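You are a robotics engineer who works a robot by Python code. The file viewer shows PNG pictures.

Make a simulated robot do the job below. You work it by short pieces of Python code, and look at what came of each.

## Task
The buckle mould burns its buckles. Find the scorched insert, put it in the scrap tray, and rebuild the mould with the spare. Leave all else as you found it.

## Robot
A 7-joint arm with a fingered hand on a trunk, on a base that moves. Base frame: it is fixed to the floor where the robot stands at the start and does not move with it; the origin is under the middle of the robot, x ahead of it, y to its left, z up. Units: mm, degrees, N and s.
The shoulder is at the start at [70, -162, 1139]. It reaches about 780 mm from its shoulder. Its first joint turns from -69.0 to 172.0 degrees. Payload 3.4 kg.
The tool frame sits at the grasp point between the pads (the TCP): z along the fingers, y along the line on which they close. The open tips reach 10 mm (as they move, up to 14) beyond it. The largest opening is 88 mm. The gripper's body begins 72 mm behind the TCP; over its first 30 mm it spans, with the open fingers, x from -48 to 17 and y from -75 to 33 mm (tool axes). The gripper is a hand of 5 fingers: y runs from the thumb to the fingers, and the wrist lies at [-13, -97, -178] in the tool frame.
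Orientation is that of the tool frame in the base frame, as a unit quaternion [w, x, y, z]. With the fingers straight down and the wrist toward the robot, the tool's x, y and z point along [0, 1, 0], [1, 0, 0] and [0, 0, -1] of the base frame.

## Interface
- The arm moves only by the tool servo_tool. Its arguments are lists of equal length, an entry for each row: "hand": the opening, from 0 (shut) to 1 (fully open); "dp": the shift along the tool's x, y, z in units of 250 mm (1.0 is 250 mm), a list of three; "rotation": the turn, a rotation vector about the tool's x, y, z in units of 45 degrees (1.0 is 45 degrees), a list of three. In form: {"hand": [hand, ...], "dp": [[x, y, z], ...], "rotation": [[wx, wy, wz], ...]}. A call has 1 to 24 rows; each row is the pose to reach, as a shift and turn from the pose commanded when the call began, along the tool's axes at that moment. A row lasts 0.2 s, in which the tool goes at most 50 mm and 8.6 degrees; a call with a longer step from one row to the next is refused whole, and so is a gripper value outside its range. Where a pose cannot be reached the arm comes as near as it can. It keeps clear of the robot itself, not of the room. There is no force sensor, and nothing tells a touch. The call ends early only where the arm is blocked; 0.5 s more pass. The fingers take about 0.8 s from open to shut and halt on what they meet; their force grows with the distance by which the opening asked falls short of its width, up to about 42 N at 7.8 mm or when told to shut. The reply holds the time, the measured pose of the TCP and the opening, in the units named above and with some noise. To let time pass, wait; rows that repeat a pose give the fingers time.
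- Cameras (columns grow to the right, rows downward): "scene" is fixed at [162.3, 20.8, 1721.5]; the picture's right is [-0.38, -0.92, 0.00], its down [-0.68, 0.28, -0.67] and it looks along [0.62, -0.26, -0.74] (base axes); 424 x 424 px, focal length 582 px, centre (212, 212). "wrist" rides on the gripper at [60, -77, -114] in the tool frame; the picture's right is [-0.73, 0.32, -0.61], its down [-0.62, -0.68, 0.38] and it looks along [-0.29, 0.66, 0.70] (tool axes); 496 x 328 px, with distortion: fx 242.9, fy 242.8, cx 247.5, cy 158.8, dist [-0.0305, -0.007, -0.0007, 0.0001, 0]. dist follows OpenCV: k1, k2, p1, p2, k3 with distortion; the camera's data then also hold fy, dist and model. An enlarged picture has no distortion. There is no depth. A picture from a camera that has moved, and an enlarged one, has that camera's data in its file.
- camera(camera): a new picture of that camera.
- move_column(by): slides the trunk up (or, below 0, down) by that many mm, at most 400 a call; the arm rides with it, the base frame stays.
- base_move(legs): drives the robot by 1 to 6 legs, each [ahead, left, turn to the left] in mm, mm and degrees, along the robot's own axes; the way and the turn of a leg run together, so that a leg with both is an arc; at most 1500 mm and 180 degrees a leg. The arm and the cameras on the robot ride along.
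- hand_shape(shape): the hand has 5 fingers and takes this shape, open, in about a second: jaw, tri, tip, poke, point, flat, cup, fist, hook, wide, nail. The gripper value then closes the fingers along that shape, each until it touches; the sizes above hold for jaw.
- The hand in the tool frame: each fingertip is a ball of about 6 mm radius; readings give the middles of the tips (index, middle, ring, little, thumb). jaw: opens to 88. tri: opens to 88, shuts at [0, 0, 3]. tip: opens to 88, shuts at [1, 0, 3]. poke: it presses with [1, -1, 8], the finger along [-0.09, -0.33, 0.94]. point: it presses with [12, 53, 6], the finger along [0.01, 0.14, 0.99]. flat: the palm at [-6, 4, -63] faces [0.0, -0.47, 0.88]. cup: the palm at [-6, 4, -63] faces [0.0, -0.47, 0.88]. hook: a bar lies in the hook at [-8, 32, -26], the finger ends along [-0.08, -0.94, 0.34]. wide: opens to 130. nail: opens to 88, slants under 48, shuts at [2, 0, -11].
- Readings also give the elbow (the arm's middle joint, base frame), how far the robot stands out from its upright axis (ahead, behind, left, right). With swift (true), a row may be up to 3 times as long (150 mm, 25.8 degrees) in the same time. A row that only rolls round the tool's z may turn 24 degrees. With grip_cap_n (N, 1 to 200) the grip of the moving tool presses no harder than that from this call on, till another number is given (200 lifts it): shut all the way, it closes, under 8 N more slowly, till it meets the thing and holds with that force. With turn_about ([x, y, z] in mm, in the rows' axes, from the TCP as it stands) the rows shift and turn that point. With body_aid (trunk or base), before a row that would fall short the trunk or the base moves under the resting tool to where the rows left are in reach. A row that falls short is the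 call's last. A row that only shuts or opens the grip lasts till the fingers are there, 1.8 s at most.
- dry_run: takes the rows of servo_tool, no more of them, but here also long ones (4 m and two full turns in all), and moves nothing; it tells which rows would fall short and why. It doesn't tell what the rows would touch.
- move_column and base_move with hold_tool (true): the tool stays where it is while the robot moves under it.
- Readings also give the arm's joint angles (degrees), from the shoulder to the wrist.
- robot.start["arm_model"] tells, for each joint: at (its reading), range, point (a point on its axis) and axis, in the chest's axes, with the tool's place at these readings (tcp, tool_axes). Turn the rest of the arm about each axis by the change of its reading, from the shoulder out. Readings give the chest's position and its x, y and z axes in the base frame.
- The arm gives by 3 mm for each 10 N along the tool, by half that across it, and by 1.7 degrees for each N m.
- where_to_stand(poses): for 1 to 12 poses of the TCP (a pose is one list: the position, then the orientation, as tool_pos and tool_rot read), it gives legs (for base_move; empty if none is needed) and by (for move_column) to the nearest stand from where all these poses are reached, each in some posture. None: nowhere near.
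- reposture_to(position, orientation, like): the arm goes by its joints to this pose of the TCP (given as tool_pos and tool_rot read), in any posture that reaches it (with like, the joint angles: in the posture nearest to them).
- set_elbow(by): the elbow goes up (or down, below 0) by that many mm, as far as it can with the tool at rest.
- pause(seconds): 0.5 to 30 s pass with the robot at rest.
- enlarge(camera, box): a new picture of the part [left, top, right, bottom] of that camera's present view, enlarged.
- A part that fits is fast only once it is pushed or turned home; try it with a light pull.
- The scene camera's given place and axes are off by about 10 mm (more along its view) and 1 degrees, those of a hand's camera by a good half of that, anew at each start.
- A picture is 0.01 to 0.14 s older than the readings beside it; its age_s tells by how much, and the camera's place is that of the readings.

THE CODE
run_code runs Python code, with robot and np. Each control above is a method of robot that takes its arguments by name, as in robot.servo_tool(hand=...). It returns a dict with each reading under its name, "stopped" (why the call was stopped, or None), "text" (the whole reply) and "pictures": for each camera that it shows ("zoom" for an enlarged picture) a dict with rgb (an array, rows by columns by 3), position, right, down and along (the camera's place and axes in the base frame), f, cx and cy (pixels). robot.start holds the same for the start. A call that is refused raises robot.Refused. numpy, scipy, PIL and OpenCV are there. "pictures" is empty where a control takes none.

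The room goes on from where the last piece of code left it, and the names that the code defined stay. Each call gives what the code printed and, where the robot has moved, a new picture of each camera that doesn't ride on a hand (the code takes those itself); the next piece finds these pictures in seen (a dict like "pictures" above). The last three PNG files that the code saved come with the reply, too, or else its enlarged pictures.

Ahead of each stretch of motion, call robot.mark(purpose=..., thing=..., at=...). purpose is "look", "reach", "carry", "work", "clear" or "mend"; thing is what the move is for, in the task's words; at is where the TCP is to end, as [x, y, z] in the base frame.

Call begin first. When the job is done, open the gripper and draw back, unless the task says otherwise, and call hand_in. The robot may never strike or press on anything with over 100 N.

Request:
begin()

```text
The code runs in /workdir/runs/start0.
t: 0.0
tool_pos: [343.9, 92.6, 1065.9]
tool_rot: [-0.001, 0.707, 0.707, 0.0]
finger_gap: 87.2
shape: jaw
fingertips: [[5.1, 49.5, 1.3], [-8.9, 50.2, 2.8], [-22.7, 49.7, 0.8], [-36.3, 48.0, -16.5], [-0.6, -50.4, 0.5]]
joint angles: [131.6, 4.1, -98.4, 124.5, -90.8, 80.8, -59.9]
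elbow: [303.3, -156.8, 1341.2]
trunk travel left (down, up): [-625.0, 315.0]
robot x, y, heading: [0.8, -4.0, -0.2]
stands out: [408.0, 261.0, 261.0, 261.0]
chest position: [0.3, -1.3, 1139.3]
chest axes: [[1.0, 0.0, -0.0005], [0.0, 1.0, 0.0006], [0.0005, -0.0006, 1.0]]
at 0 s; pictures: scene
```

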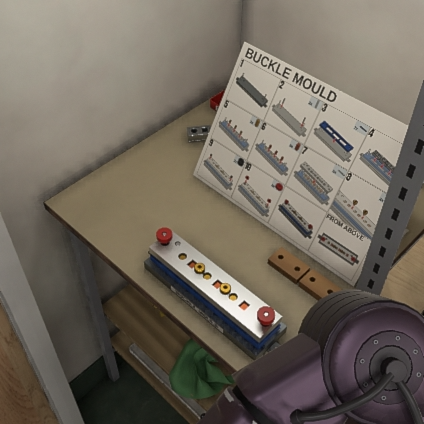

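```python
from PIL import Image
import json
print({k:(v if k not in('pictures',) else None) for k,v in robot.start.items()})
def save(p,name,scale=1):
    im=Image.fromarray(np.asarray(p['rgb']).astype('uint8'))
    if scale!=1: im=im.resize((int(im.width*scale),int(im.height*scale)),Image.LANCZOS)
    im.save(name)
def z(cam,box,name,scale=1):
    r=robot.enlarge(camera=cam,box=box); p=r['pictures']['zoom']; save(p,name,scale); return p
p=z('scene',[185,30,424,290],'a.png'); print(p['rgb'].shape,{k:v for k,v in p.items() if k!='rgb'})
z('scene',[135,215,305,385],'b.png')
w=robot.camera(camera='wrist')['pictures']['wrist']; save(w,'c.png',2)
print({k:v for k,v in w.items() if k!='rgb'})
```

```text
{'stopped': None, 'text': 't: 0.0\ntool_pos: [343.9, 92.6, 1065.9]\ntool_rot: [-0.001, 0.707, 0.707, 0.0]\nfinger_gap: 87.2\nshape: jaw\nfingertips: [[5.1, 49.5, 1.3], [-8.9, 50.2, 2.8], [-22.7, 49.7, 0.8], [-36.3, 48.0, -16.5], [-0.6, -50.4, 0.5]]\njoint angles: [131.6, 4.1, -98.4, 124.5, -90.8, 80.8, -59.9]\nelbow: [303.3, -156.8, 1341.2]\ntrunk travel left (down, up): [-625.0, 315.0]\nrobot x, y, heading: [0.8, -4.0, -0.2]\nstands out: [408.0, 261.0, 261.0, 261.0]\nchest position: [0.3, -1.3, 1139.3]\nchest axes: [[1.0, 0.0, -0.0005], [0.0, 1.0, 0.0006], [0.0005, -0.0006, 1.0]]', 't': 0.0, 'tool_pos': [343.9, 92.6, 1065.9], 'tool_rot': [-0.001, 0.707, 0.707, 0.0], 'finger_gap': 87.2, 'shape': 'jaw', 'fingertips': [[5.1, 49.5, 1.3], [-8.9, 50.2, 2.8], [-22.7, 49.7, 0.8], [-36.3, 48.0, -16.5], [-0.6, -50.4, 0.5]], 'joint angles': [131.6, 4.1, -98.4, 124.5, -90.8, 80.8, -59.9], 'elbow': [303.3, -156.8, 1341.2], 'trunk travel left (down, up)': [-625.0, 315.0], 'robot x, y, heading': [0.8, -4.0, -0.2], 'stands out': [408.0, 261.0, 261.0, 261.0], 'chest position': [0.3, -1.3, 1139.3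], 'chest axes': [[1.0, 0.0, -0.0005], [0.0, 1.0, 0.0006], [0.0005, -0.0006, 1.0]], 'pictures': None, 'arm_model': {'at': [131.56, 4.08, -98.38, 124.46, -90.77, 80.78, -59.89], 'range': [[-66.0, 170.0], [-23.0, 147.0], [-147.0, 147.0], [2.0, 144.0], [-164.0, 164.0], [-81.0, 81.0], [-172.0, 172.0]], 'point': [[69.4, -94.4, 0.1], [69.4, -160.9, 0.1], [138.5, -167.5, 61.5], [304.1, -154.6, 202.9], [299.1, -69.1, 181.8], [246.0, 82.5, 106.1], [279.2, 82.4, 62.2]], 'axis': [[0.0, -1.0, 0.0006], [0.6638, -0.0005, -0.7479], [0.746, -0.0708, 0.6622], [-0.649, 0.1459, 0.7467], [-0.2989, 0.8536, -0.4266], [-0.6908, -0.502, -0.5204], [0.602, -0.0006, -0.7985]], 'slides': [False, False, False, False, False, False, False], 'tcp': [343.0, 94.9, -71.7], 'tool_axes': [[0.0001, 1.0, -0.0007], [1.0, -0.0001, 0.0002], [0.0002, -0.0007, -1.0]]}}
(424, 424, 3) {'position': array([ 162.3,   20.8, 1721.5]), 'right': array([-0.3826, -0.9239,  0.    ]), 'down': array([-0.6825,  0.2827, -0.6741]), 'along': array([ 0.6228, -0.2579, -0.7387]), 'f': 949.9, 'cx': 78.3, 'cy': 296.8, 'age_s': 0.021}
{'position': array([ 264.6,  153. , 1178.6]), 'right': array([ 0.3229, -0.727 ,  0.6059]), 'down': array([-0.6814, -0.6229, -0.3842]), 'along': array([ 0.6568, -0.2889, -0.6967]), 'f': 242.9, 'cx': 247.5, 'cy': 158.8, 'fy': 242.8, 'dist': array([-0.0305, -0.007 , -0.0007,  0.0001,  0.    ]), 'model': 'radial', 'age_s': 0.04}
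at 0 s; pictures: a.png, b.png, c.png
```

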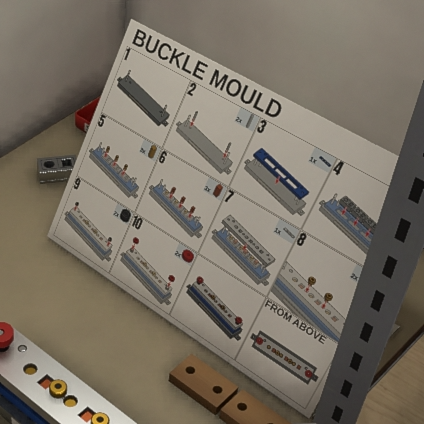

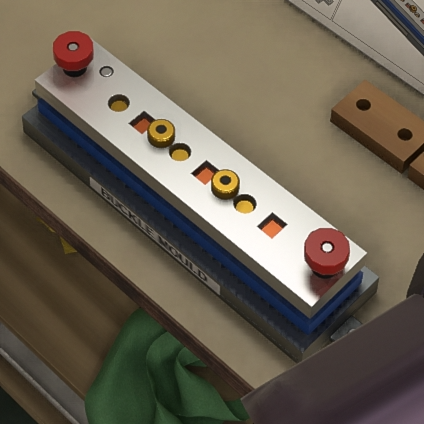

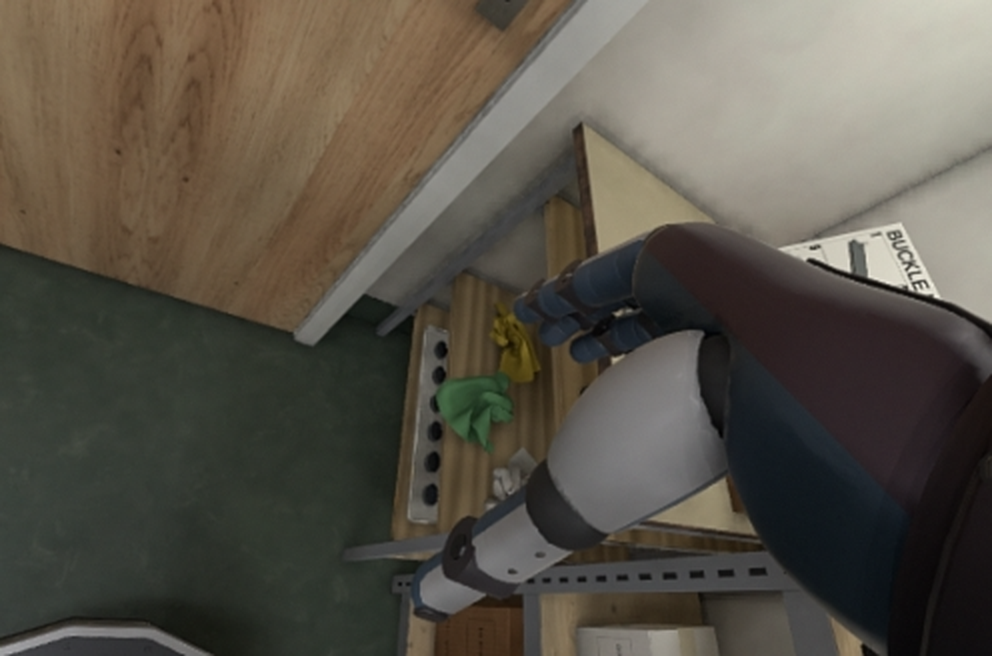

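```python
def mosaic(cam,boxes,name,cols=2,scale=1.5):
    ims=[]
    for b in boxes:
        p=robot.enlarge(camera=cam,box=b)['pictures']['zoom']
        im=Image.fromarray(p['rgb'].astype('uint8')); ims.append(im.resize((int(im.width*scale),int(im.height*scale)),Image.LANCZOS))
    w=max(i.width for i in ims);h=max(i.height for i in ims)
    rows=(len(ims)+cols-1)//cols
    M=Image.new('RGB',(w*cols,h*rows))
    for k,i in enumerate(ims): M.paste(i,((k%cols)*w,(k//cols)*h))
    M.save(name)
mosaic('scene',[[222,55,282,115],[265,80,325,140],[308,105,368,165],[352,130,412,190]],'a.png')
mosaic('scene',[[208,102,268,162],[245,125,305,185],[288,150,348,210],[328,180,388,240]],'b.png')
mosaic('scene',[[193,140,253,200],[228,163,288,223],[268,188,328,248],[308,212,368,272]],'c.png')
```

```text
at 0 s; pictures: a.png, b.png, c.png
```

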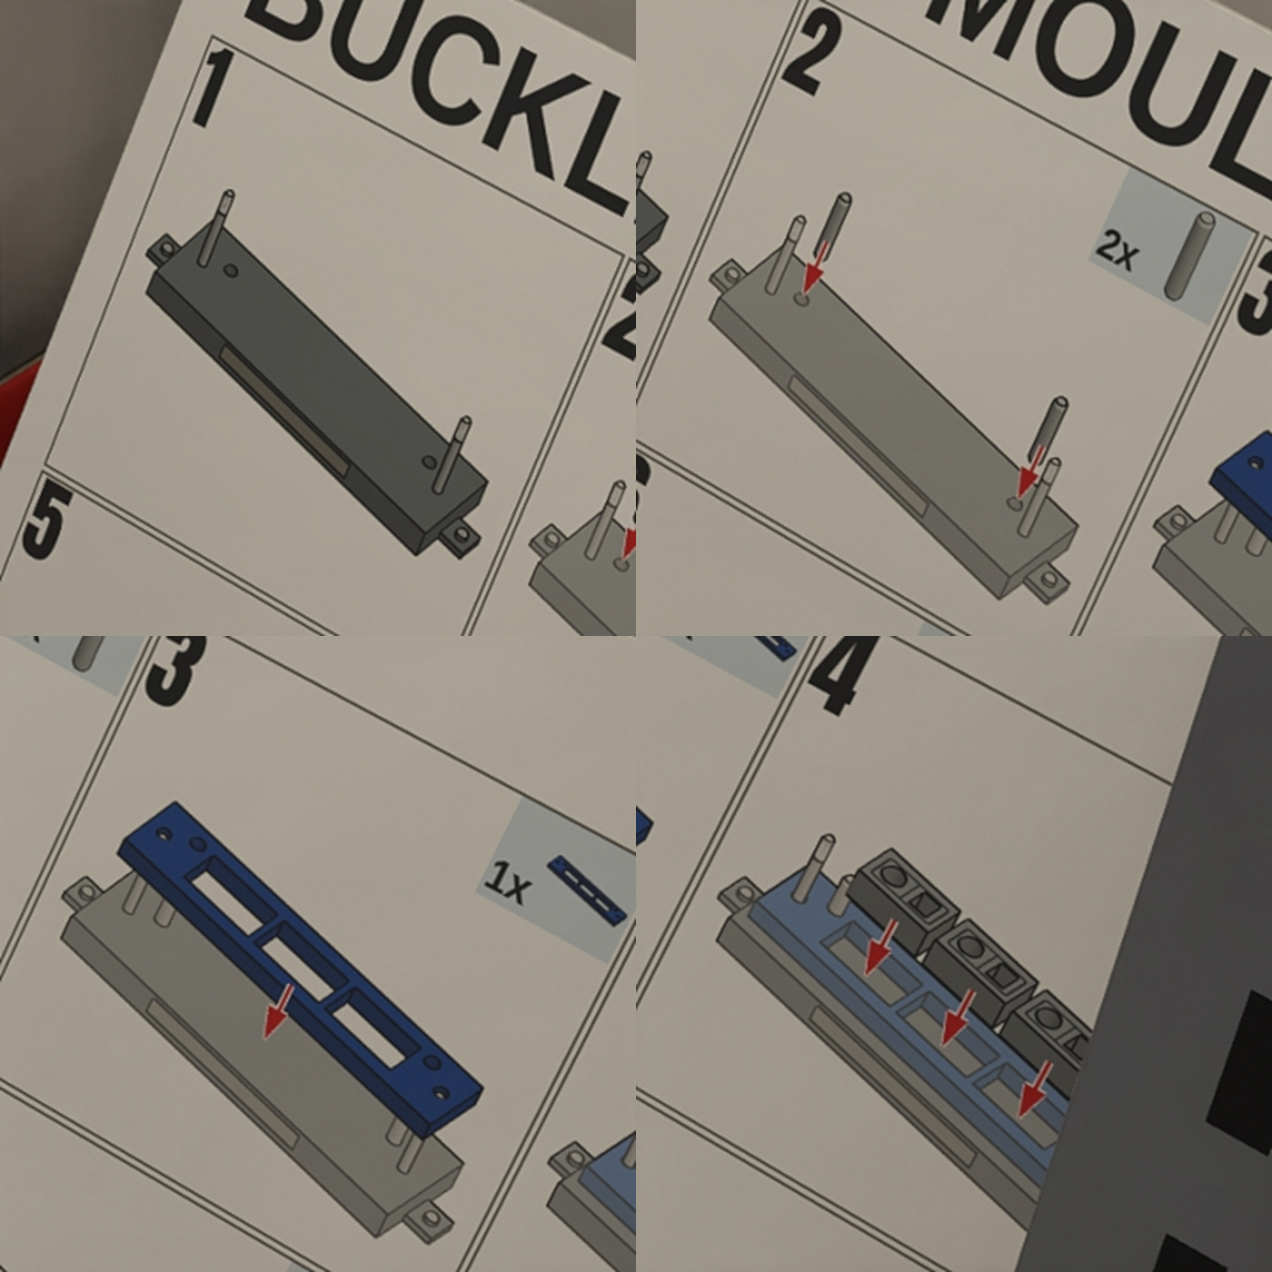

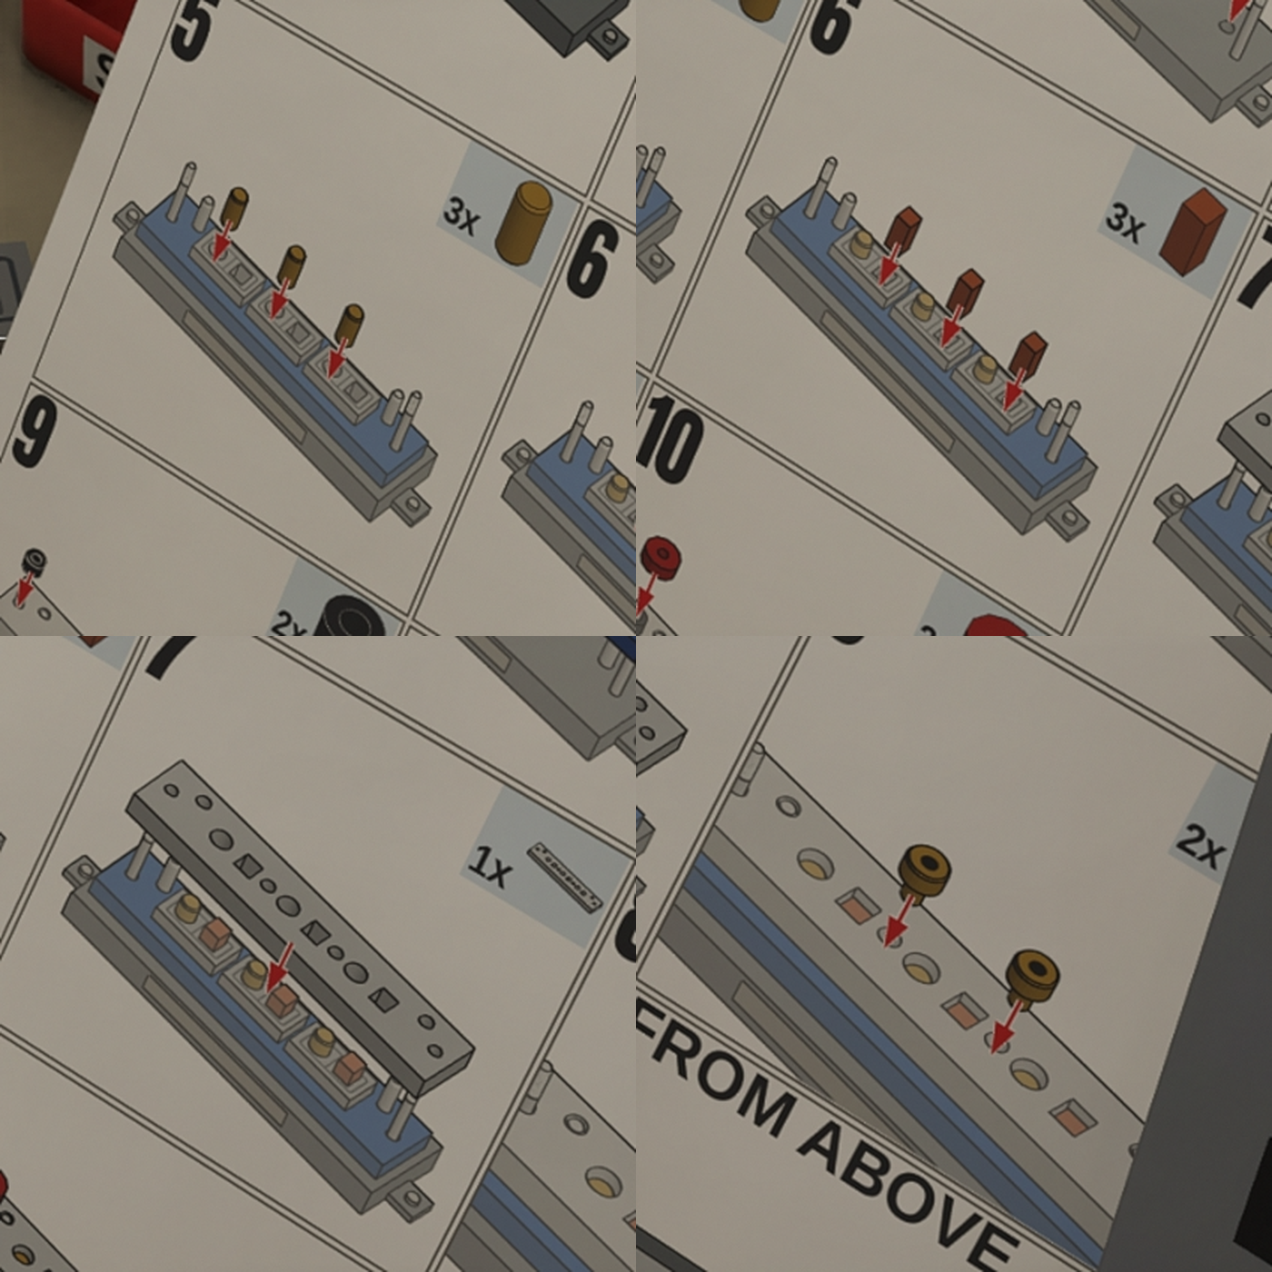

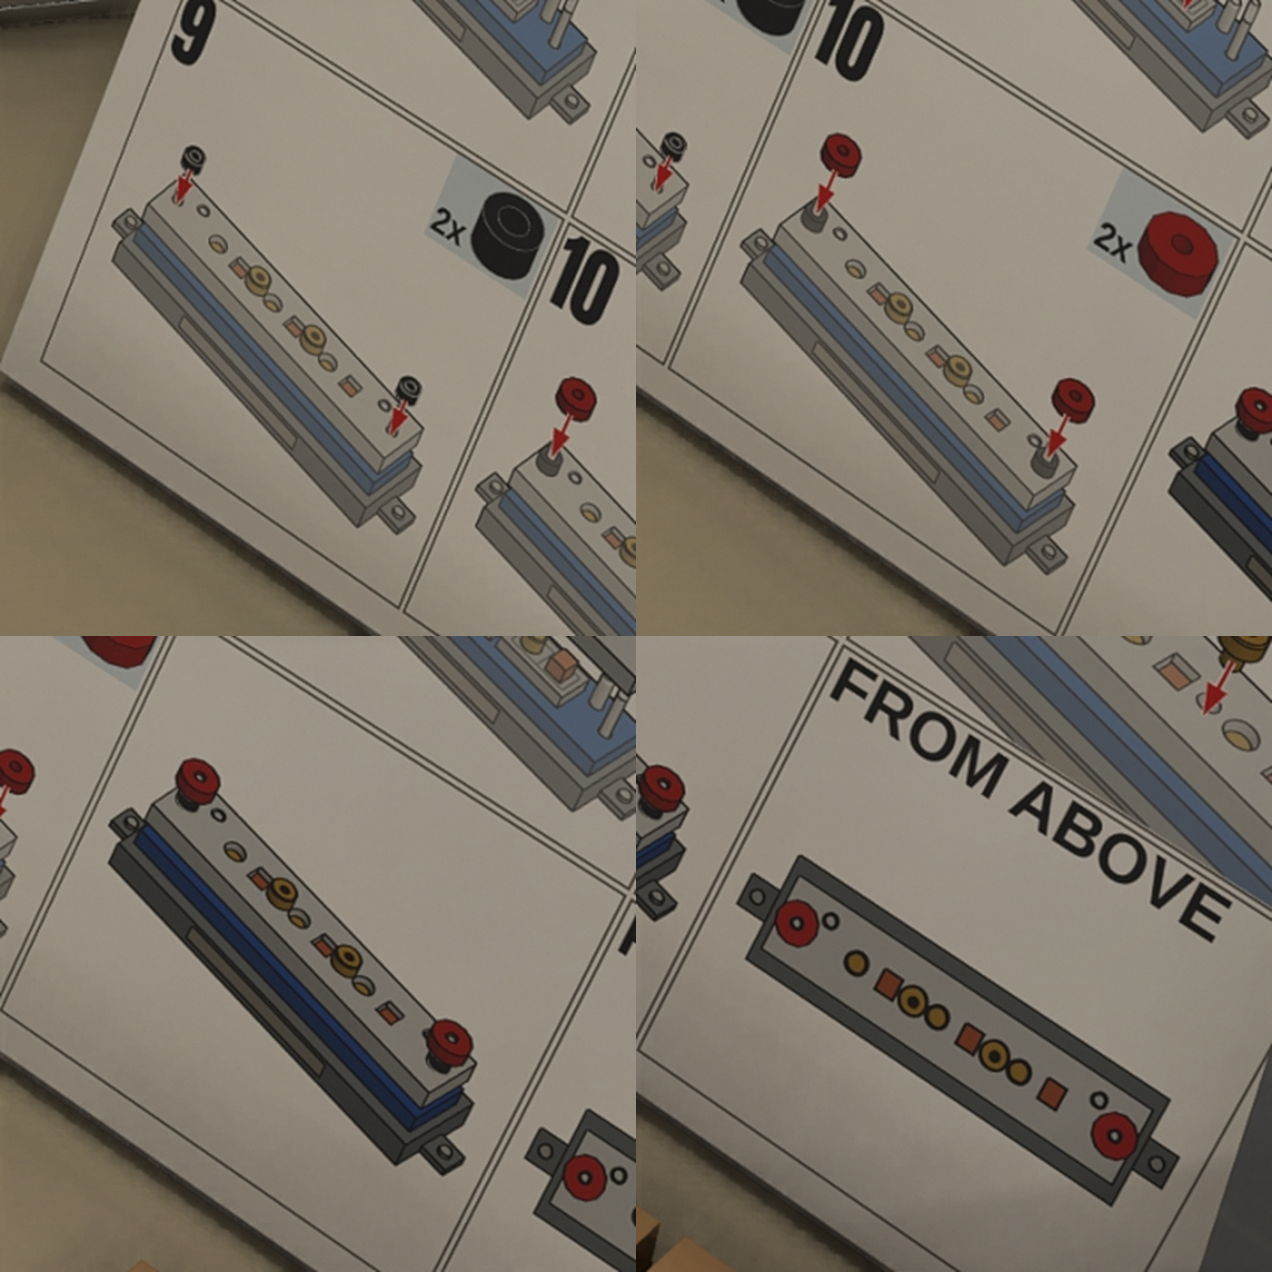

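```python
mosaic('scene',[[140,220,210,290],[180,250,250,320],[225,290,295,360],[262,240,342,320]],'a.png')
mosaic('scene',[[175,85,245,155],[180,115,220,155],[30,90,230,290],[300,180,424,304]],'b.png')
save(robot.camera(camera='scene')['pictures']['scene'],'c.png',2.5)
```

```text
at 0 s; pictures: a.png, b.png, c.png
```

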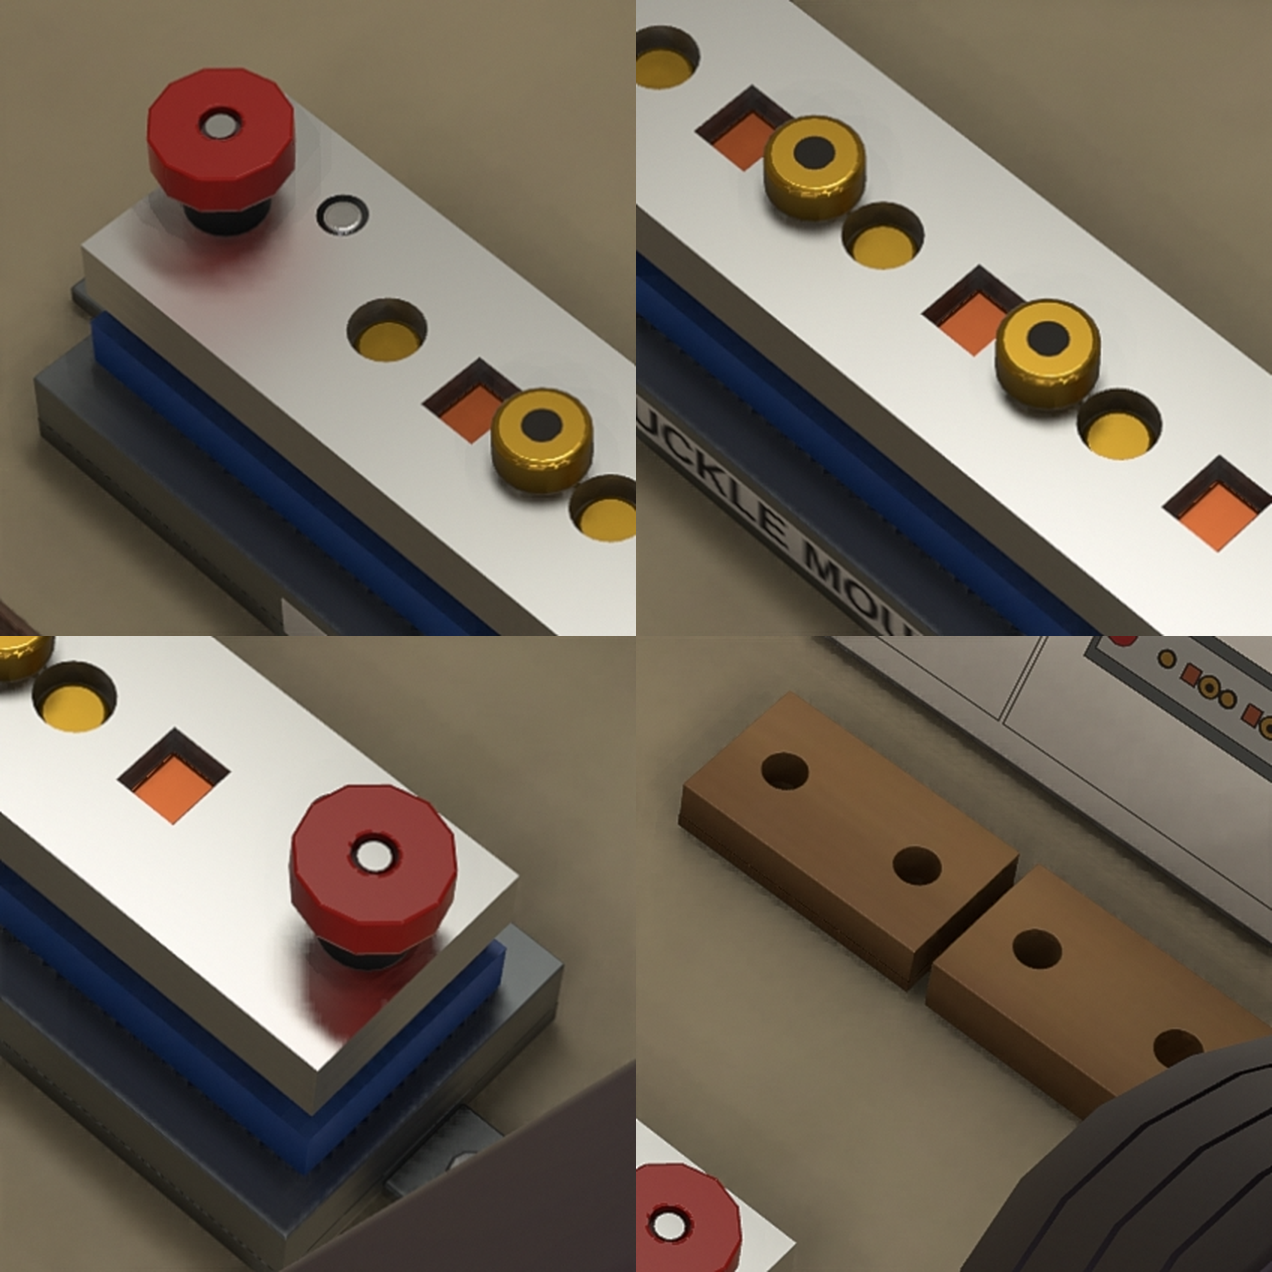

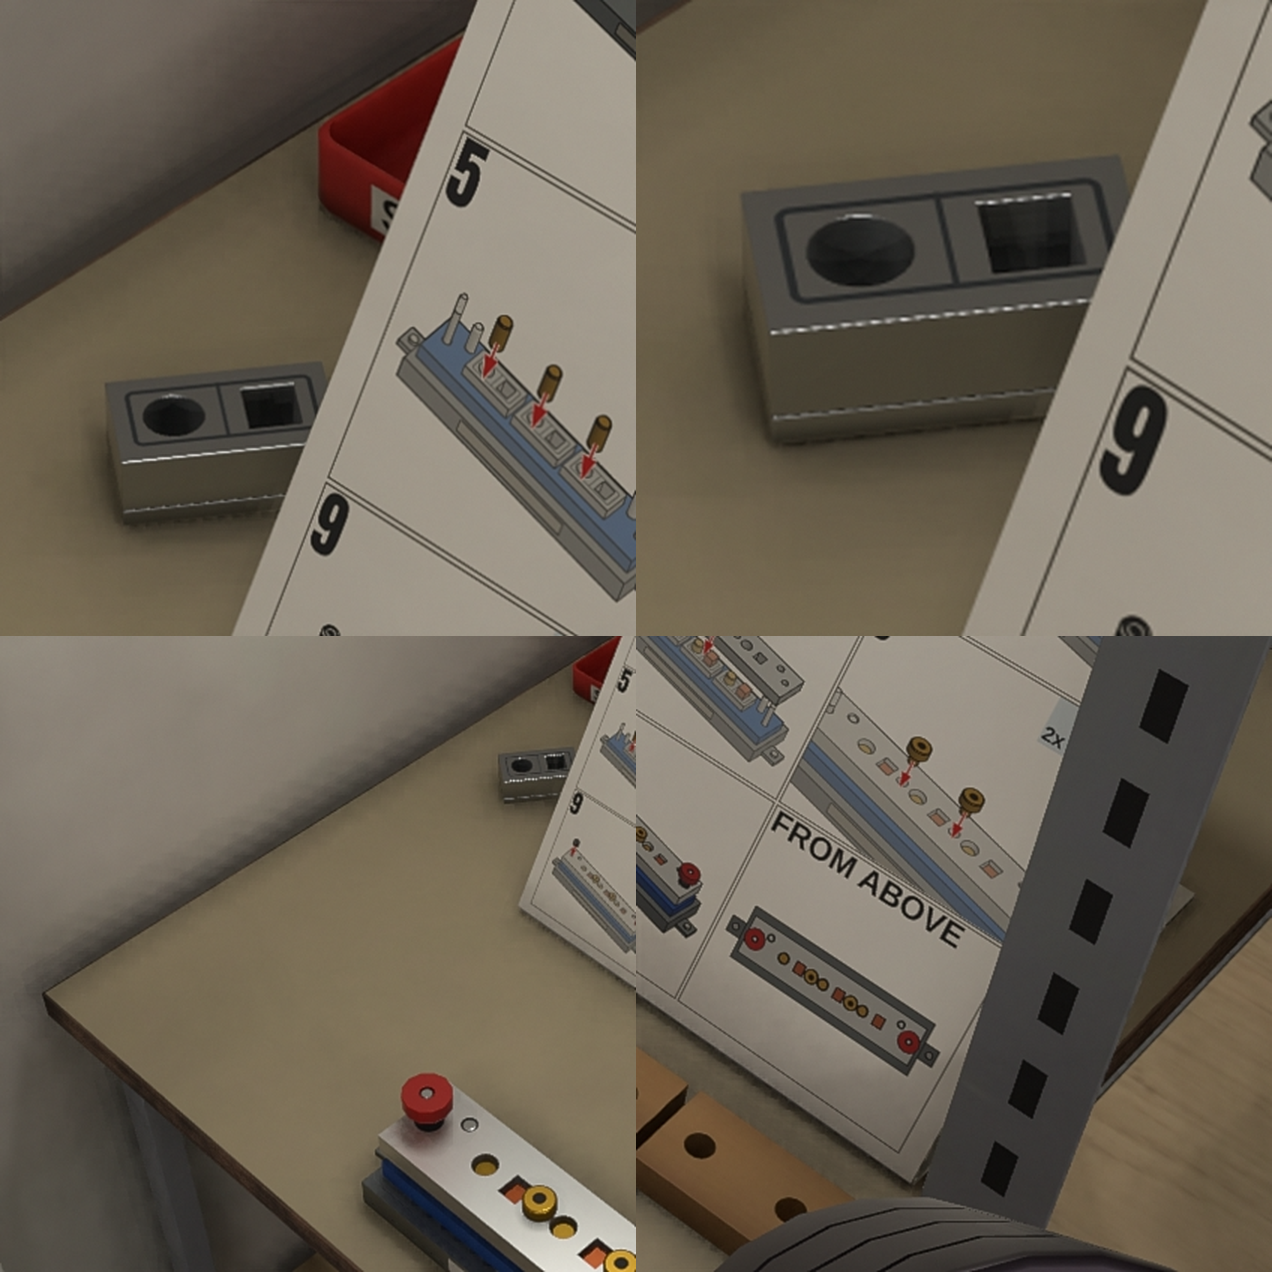

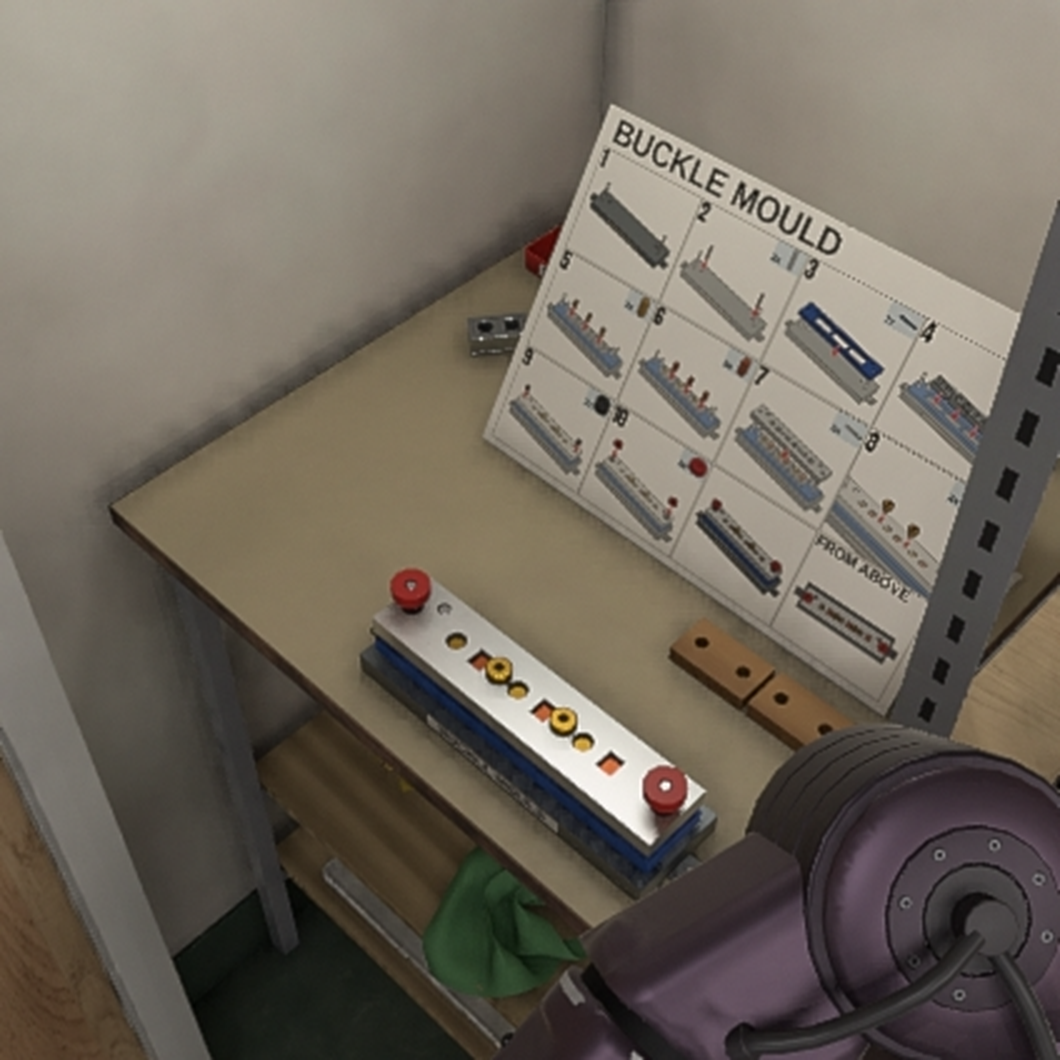

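```python
import cv2
from scipy.spatial.transform import Rotation as Rot
def ray(p,u,v):
    if 'dist' in p and p['dist'] is not None:
        K=np.array([[p['f'],0,p['cx']],[0,p.get('fy',p['f']),p['cy']],[0,0,1]])
        x,y=cv2.undistortPoints(np.array([[[u,v]]],float),K,np.array(p['dist'],float))[0,0]
    else: x=(u-p['cx'])/p['f']; y=(v-p['cy'])/p['f']
    d=np.array(p['along'])+x*np.array(p['right'])+y*np.array(p['down'])
    return np.array(p['position'],float),d/np.linalg.norm(d)
def onz(p,u,v,zz):
    o,d=ray(p,u,v); return o+d*(zz-o[2])/d[2]
def tri(rs):
    A=np.zeros((3,3));b=np.zeros(3)
    for o,d in rs:
        M=np.eye(3)-np.outer(d,d);A+=M;b+=M@o
    X=np.linalg.solve(A,b)
    return X,[float(np.linalg.norm(np.cross(X-o,d))) for o,d in rs]
def proj(p,X):
    d=np.array(X,float)-p['position']; x=d@p['right']/(d@p['along']); y=d@p['down']/(d@p['along'])
    if 'dist' in p and p['dist'] is not None:
        k=p['dist'];r2=x*x+y*y;s=1+k[0]*r2+k[1]*r2*r2
        x,y=x*s+2*k[2]*x*y+k[3]*(r2+2*x*x),y*s+k[2]*(r2+2*y*y)+2*k[3]*x*y
    return np.array([p['cx']+p['f']*x,p['cy']+p.get('fy',p['f'])*y])
np.set_printoptions(precision=2,suppress=True)
S0=robot.camera(camera='scene')['pictures']['scene']; W0=w
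print(tri([ray(S0,44.4,203.2),ray(W0,290.5,61.5)]))
print(tri([ray(S0,244.6,41.6),ray(W0,450,111)]))
p1=z('wrist',[270,40,330,100],'a.png',2);p2=z('wrist',[380,90,496,170],'b.png',2);p3=z('wrist',[250,200,420,328],'c.png',2)
print(p1['rgb'].shape,p2['rgb'].shape,p3['rgb'].shape)
```

```text
(array([1073.4 ,   20.81,  825.59]), [4.9077197241367525, 4.907719724136853])
(array([1066.18, -428.21, 1106.14]), [6.123678168926629, 6.123678168926579])
(324, 496, 3) (324, 496, 3) (324, 496, 3)
at 0 s; pictures: a.png, b.png, c.png
```

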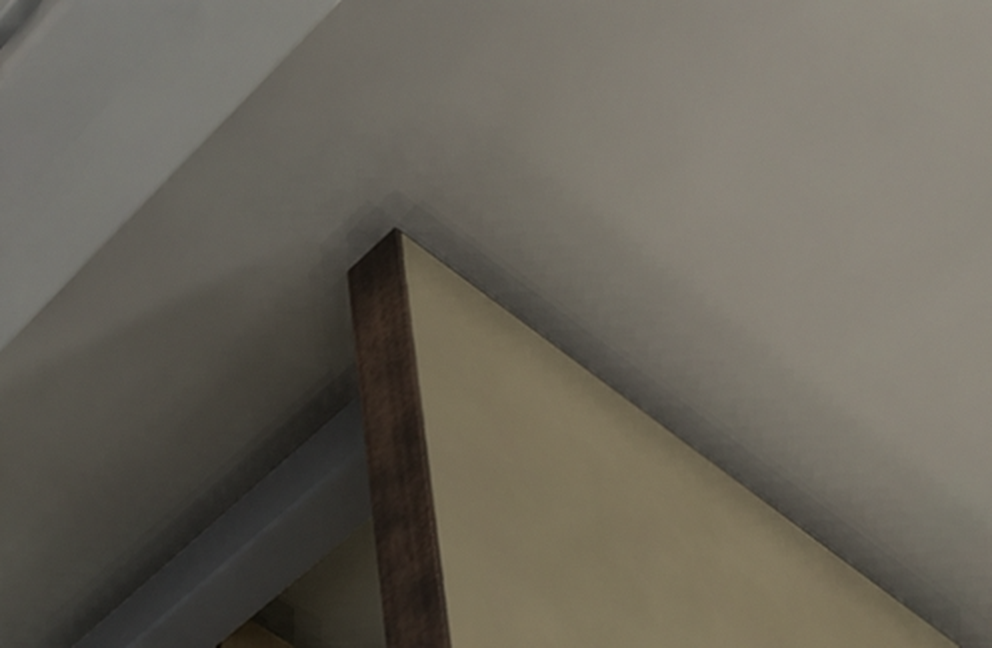

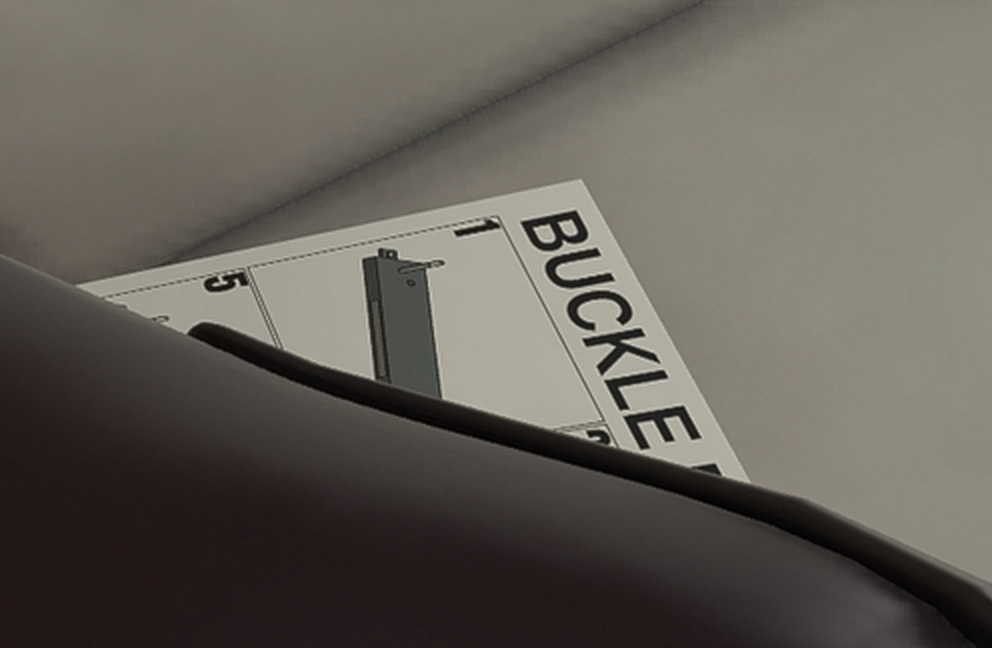

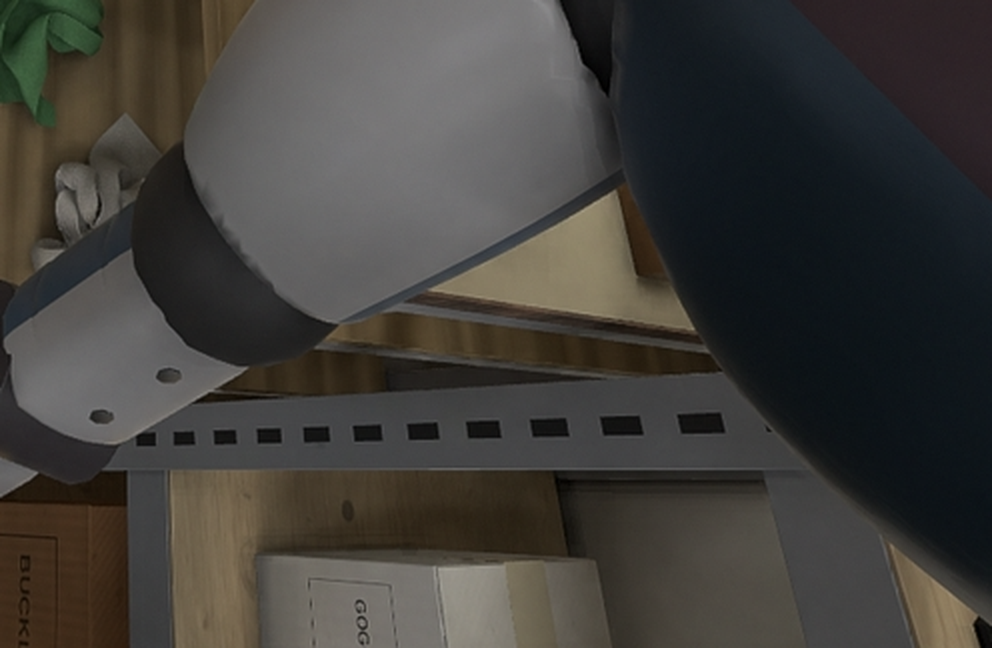

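```python
T=825
pts={'tblcornerL':(111,508,T),'tblfront':(590,925,T),'tblLedge':(525,250,T),'sheetBL':(484,437,T),'sheetBR':(884,713,T),'spare':(495,325,T+25),'traycorner':(527,262,T),
'nutL':(411,585,T+85),'nutR':(665,786,T+85),'plateFL':(373,615,T+55),'plateFR':(650,851,T+55),'plateBR':(706,791,T+55),'baseFL':(361,672,T),'baseFR':(640,897,T),'baseBR':(716,829,T),
'blk1':(702,642,T+20),'blk2':(743,671,T+20),'blk3':(781,698,T+20),'blk4':(826,729,T+20),'tblRedge':(1050,585,T),'tblRedge2':(985,655,T),'wallcorner':(603,110,T)}
for k,(u,v,zz) in pts.items(): print(k,onz(S0,u/2.5,v/2.5,zz))
# post
print(tri([ray(S0,0,0),ray(S0,10,0)]))
print('door bottom',onz(W0,305/2,345/2,0), 'table leg',onz(W0,382/2,332/2,0),onz(S0,287/2.5,950/2.5,0),'leg2',onz(W0,345/2,553/2,0),'post',onz(W0,393/2,582/2,0))
print('door', onz(W0,0,245/2,0), onz(W0,295/2,332/2,0))
print('table R edge', onz(p3,430/2,293/2,T),onz(p3,690/2,330/2,T))
print('base front', onz(W0,60/2,620/2,250))
```

```text
tblcornerL [1076.86   25.3   825.  ]
tblfront [ 572.74 -192.53  825.  ]
tblLedge [1274.07 -434.13  825.  ]
sheetBL [1036.66 -297.22  825.  ]
sheetBR [ 645.74 -465.84  825.  ]
spare [1147.87 -352.12  850.  ]
traycorner [1255.05 -428.47  825.  ]
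nutL [ 829.51 -161.56  910.  ]
nutR [ 604.73 -257.39  910.  ]
plateFL [ 837.42 -132.56  880.  ]
plateFR [ 580.38 -236.89  880.  ]
plateBR [ 607.02 -291.41  880.  ]
baseFL [ 831.7 -116.4  825. ]
baseFR [ 578.59 -232.23  825.  ]
baseBR [ 605.69 -304.09  825.  ]
blk1 [ 744.52 -362.02  845.  ]
blk2 [ 708.23 -377.85  845.  ]
blk3 [ 675.57 -392.    845.  ]
blk4 [ 638.91 -408.64  845.  ]
tblRedge [ 702.44 -656.28  825.  ]
tblRedge2 [ 662.76 -567.03  825.  ]
wallcorner [1480.76 -614.58  825.  ]
(array([ 162.3,   20.8, 1721.5]), [1.5741937869671225e-11, 1.5755534032914566e-11])
door bottom [869.62 105.6    0.  ] table leg [1043.49  -38.53    0.  ] [1065.93  -20.15    0.  ] leg2 [ 507.46 -249.99    0.  ] post [ 505.83 -389.9     0.  ]
door [648.8  689.12   0.  ] [882.39 144.94   0.  ]
table R edge [ 515.49 -263.59  825.  ] [ 605.59 -477.53  825.  ]
base front [204.75 146.12 250.  ]
at 0 s; pictures: none, as the robot has not moved
```

```python
ang=np.radians(-66.6)
Dv=np.array([np.cos(ang),np.sin(ang),0]); Lv=np.array([-np.sin(ang),np.cos(ang),0])
def ld(P): P=np.array(P,float); return np.array([P@Lv,P@Dv,P[2]])
def xyz(l,d,zz): return l*Lv+d*Dv+np.array([0,0,zz])
pa=z('scene',[0,224,200,424],'a.png',2)
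pb=z('wrist',[110,90,260,220],'b.png',2)
pc=z('wrist',[0,200,250,328],'c.png',2)
for k,(u,v,zz) in pts.items(): print(k,ld(onz(S0,u/2.5,v/2.5,zz)))
```

```text
tblcornerL [998.34 404.45 825.  ]
tblfront [449.18 404.16 825.  ]
tblLedge [996.87 904.42 825.  ]
sheetBL [833.36 684.48 825.  ]
sheetBR [407.62 683.98 825.  ]
spare [913.62 779.04 850.  ]
traycorner [981.66 891.67 825.  ]
nutL [697.12 477.71 910.  ]
nutR [452.78 476.39 910.  ]
plateFL [715.9  454.23 880.  ]
plateFR [438.56 447.91 880.  ]
plateBR [441.36 508.52 880.  ]
baseFL [717.06 437.14 825.  ]
baseFR [438.77 442.92 825.  ]
baseBR [435.11 519.63 825.  ]
blk1 [539.51 627.93 845.  ]
blk2 [499.92 628.05 845.  ]
blk3 [464.33 628.07 845.  ]
blk4 [424.07 628.78 845.  ]
tblRedge [384.03 881.28 825.  ]
tblRedge2 [383.06 783.61 825.  ]
wallcorner [1114.9  1152.11  825.  ]
at 0 s; pictures: a.png, b.png, c.png
```

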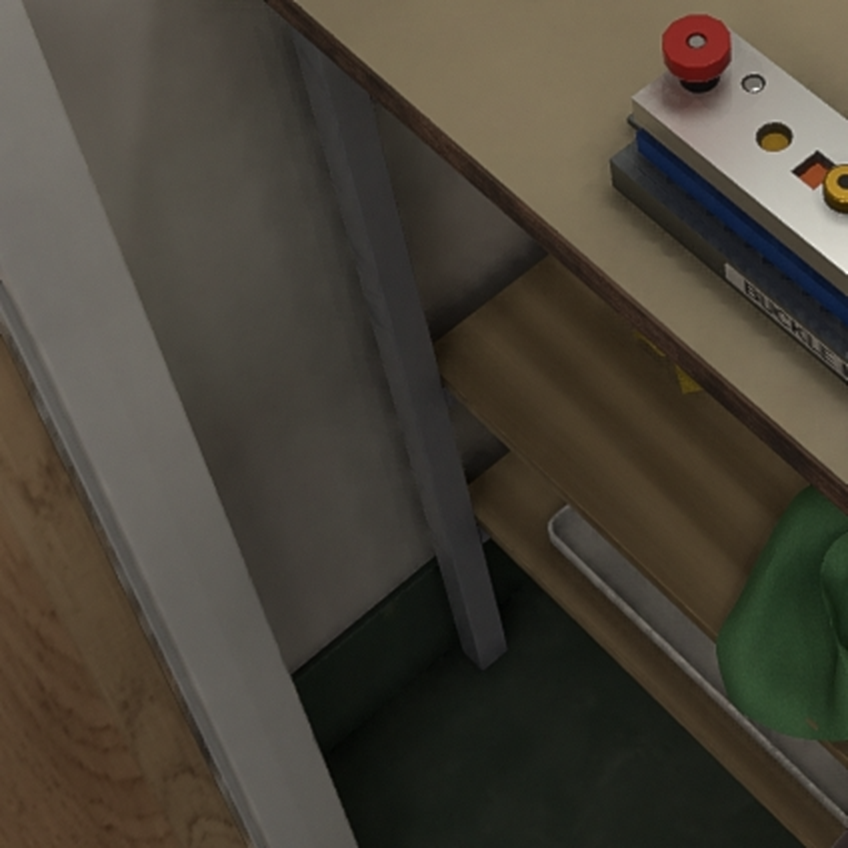

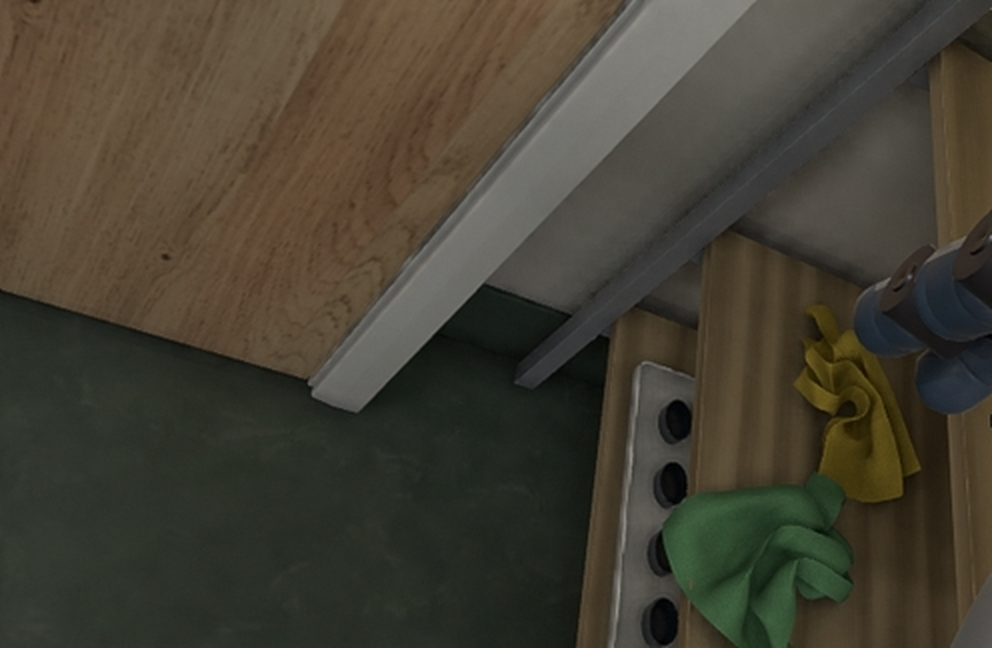

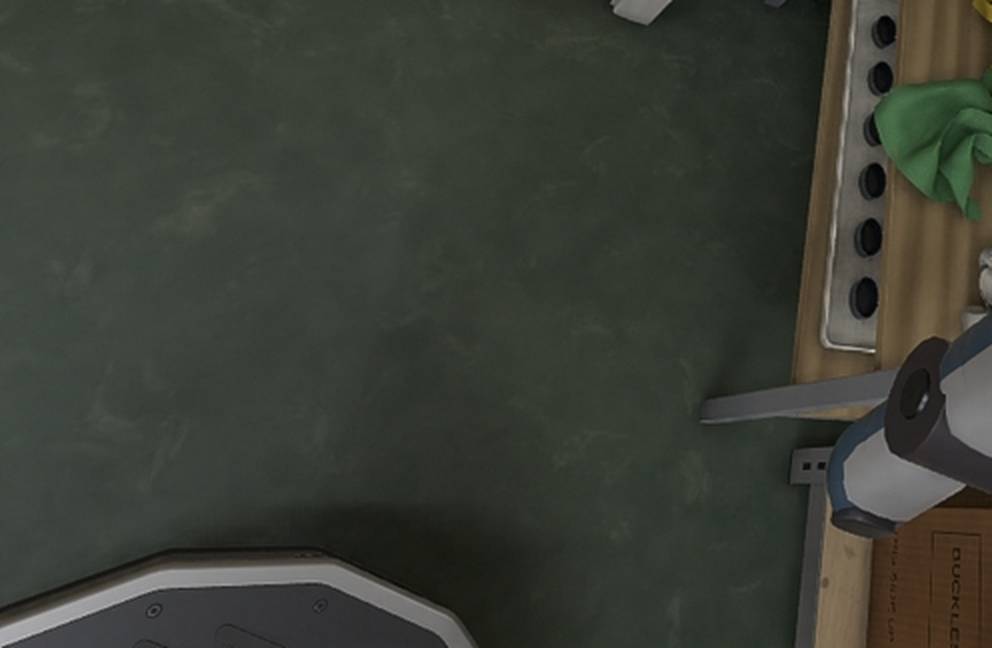

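```python
AM=robot.start['arm_model']
q0=np.array(AM['at']); PT=np.array(AM['point']); AX=np.array(AM['axis']); AX/=np.linalg.norm(AX,axis=1)[:,None]
RNG=np.array(AM['range']); TCP0=np.array(AM['tcp']); RT0=np.array(AM['tool_axes']).T
def rod(a,t):
    K=np.array([[0,-a[2],a[1]],[a[2],0,-a[0]],[-a[1],a[0],0]]); return np.eye(3)+np.sin(t)*K+(1-np.cos(t))*K@K
def fk(q):
    R=np.eye(3);t=np.zeros(3);P=[];A=[]
    for i in range(7):
        p=R@PT[i]+t;a=R@AX[i];P.append(p);A.append(a)
        Ri=rod(a,np.radians(q[i]-q0[i])); R=Ri@R; t=Ri@(t-p)+p
    return R@TCP0+t,R@RT0,np.array(P),np.array(A)
def ik(p,R,q,it=60,mar=3,w0=0.3):
    q=np.array(q,float); mid=RNG.mean(1);half=(RNG[:,1]-RNG[:,0])/2
    for k in range(it):
        pp,RR,P,A=fk(q)
        e=np.r_[(p-pp)/200,Rot.from_matrix(R@RR.T).as_rotvec()]
        if np.linalg.norm(e)<1e-3 and k>3: break
        J=np.vstack([np.cross(A,pp-P).T/200,A.T])
        s=(q-mid)/half
        W=np.ones(7)
        for _ in range(2):
            Jw=J*W; Ji=W[:,None]*Jw.T@np.linalg.inv(Jw@Jw.T+1e-3*np.eye(6))
            dq=Ji@e+(np.eye(7)-Ji@J)@(-w0*s**7*W*(k<it-15))*0.3
            bad=((q<=RNG[:,0]+mar+1e-6)&(dq<0))|((q>=RNG[:,1]-mar-1e-6)&(dq>0))
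            if not bad.any(): break
            W[bad]=0.01
        n=np.abs(dq).max()
        if n>0.3: dq*=0.3/n
        q=np.clip(q+np.degrees(dq),RNG[:,0]+mar,RNG[:,1]-mar)
    pp,RR,P,A=fk(q)
    err=np.linalg.norm(p-pp)+200*np.linalg.norm(Rot.from_matrix(R@RR.T).as_rotvec())
    return q,err,P
def Rz(a): return Rot.from_euler('z',a,degrees=True).as_matrix()
RD=np.array([[0,1,0],[1,0,0],[0,0,-1.]]).T
def Rtool(yaw,tilt=0,roll=0):
    # yaw relative to the bench normal (+ = left); tilt: fingers lean forward (toward tool y)
    return Rz(np.degrees(ang)+yaw)@RD@Rot.from_euler('x',-tilt,degrees=True).as_matrix()@Rot.from_euler('y',roll,degrees=True).as_matrix()
def stance(l,d,phi,zc): return xyz(l,d,zc),Rz(np.degrees(ang)+phi)
def iks(st,P,R,q,**k):
    c,Rc=st; q,e,J=ik(Rc.T@(P-c),Rc.T@R,q,**k); return q,e,np.array([ld(Rc@j+c) for j in J])
print(Rtool(66.6,20))
seeds=[q0,[60,30,-40,90,-60,30,0],[30,20,0,80,0,30,0],[90,45,-60,90,-90,60,-60]]
import time;t0=time.time()
for (l,d,phi,zc) in [(540,120,0,1139),(540,120,0,1300),(540,120,0,1430),(540,120,30,1300),(540,120,30,1430),(540,120,60,1430),(540,40,0,1300)]:
  st=stance(l,d,phi,zc)
  for nm,P in (('L',xyz(697,477,900)),('R',xyz(453,477,900))):
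    best=None
    for s in seeds:
        q,e,J=iks(st,P,Rtool(30),s)
        if e>1: continue
        lim=[]
        for sg in (-1,1):
            qq=q;y=30
            while abs(y)<270:
                q2,e,J2=iks(st,P,Rtool(y+sg*10),qq,it=30)
                if e>1:break
                qq=q2;y+=sg*10
            lim.append(y)
        if best is None or lim[1]-lim[0]>best[0][1]-best[0][0]: best=(lim,q.round(),J[3].round())
    print((l,d,phi,zc),nm,best)
print(time.time()-t0)
```

```text
[[ 0.    0.94  0.34]
 [ 1.    0.    0.  ]
 [ 0.    0.34 -0.94]]
(540, 120, 0, 1139) L ([-10, 180], array([ 100.,   -2., -111.,  120.,   49.,  -71.,  105.]), array([ 417.,  494., 1185.]))
(540, 120, 0, 1139) R None
(540, 120, 0, 1300) L ([10, 170], array([ -5., -19., -38., 103., -20., -73.,   1.]), array([ 497.,  187., 1013.]))
(540, 120, 0, 1300) R ([-30, 270], array([ -4.,  30., -27., 128.,  19., -71.,  10.]), array([ 238.,  195., 1024.]))
(540, 120, 0, 1430) L ([-20, 130], array([ 23.,   1., -78.,  76.,  -7., -55.,  55.]), array([ 399.,  314., 1147.]))
(540, 120, 0, 1430) R ([-70, 270], array([ 28.,  43., -86., 100.,  -2., -40.,  64.]), array([ 189.,  307., 1215.]))
(540, 120, 30, 1300) L ([-270, 30], array([  87.,   15., -143.,  121., -159.,   73.,  -41.]), array([ 533.,  553., 1264.]))
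(540, 120, 30, 1300) R ([-30, 260], array([ -2.,  81., -62., 137., -14., -55.,  94.]), array([ 180.,  421., 1229.]))
(540, 120, 30, 1430) L ([-30, 240], array([  8.,  21., -54.,  95., -14., -62.,  62.]), array([ 386.,  355., 1139.]))
(540, 120, 30, 1430) R ([-70, 270], array([ -5.,  62., -63., 109., -26., -43.,  97.]), array([ 208.,  390., 1263.]))
(540, 120, 60, 1430) L ([-30, 270], array([-22.,  24., -16., 107., -18., -59.,  64.]), array([ 390.,  356., 1155.]))
(540, 120, 60, 1430) R ([-70, 270], array([-56.,   7.,  25., 106.,  22., -21.,  11.]), array([ 287.,  220., 1238.]))
(540, 40, 0, 1300) L ([10, 140], array([ 14., -15., -38.,  89.,  -8., -72.,   9.]), array([ 473.,  203., 1020.]))
(540, 40, 0, 1300) R ([-60, 210], array([ 51.,  48., -88., 113.,  25., -50.,  53.]), array([ 169.,  288., 1157.]))
12.119614124298096
at 0 s; pictures: none, as the robot has not moved
```

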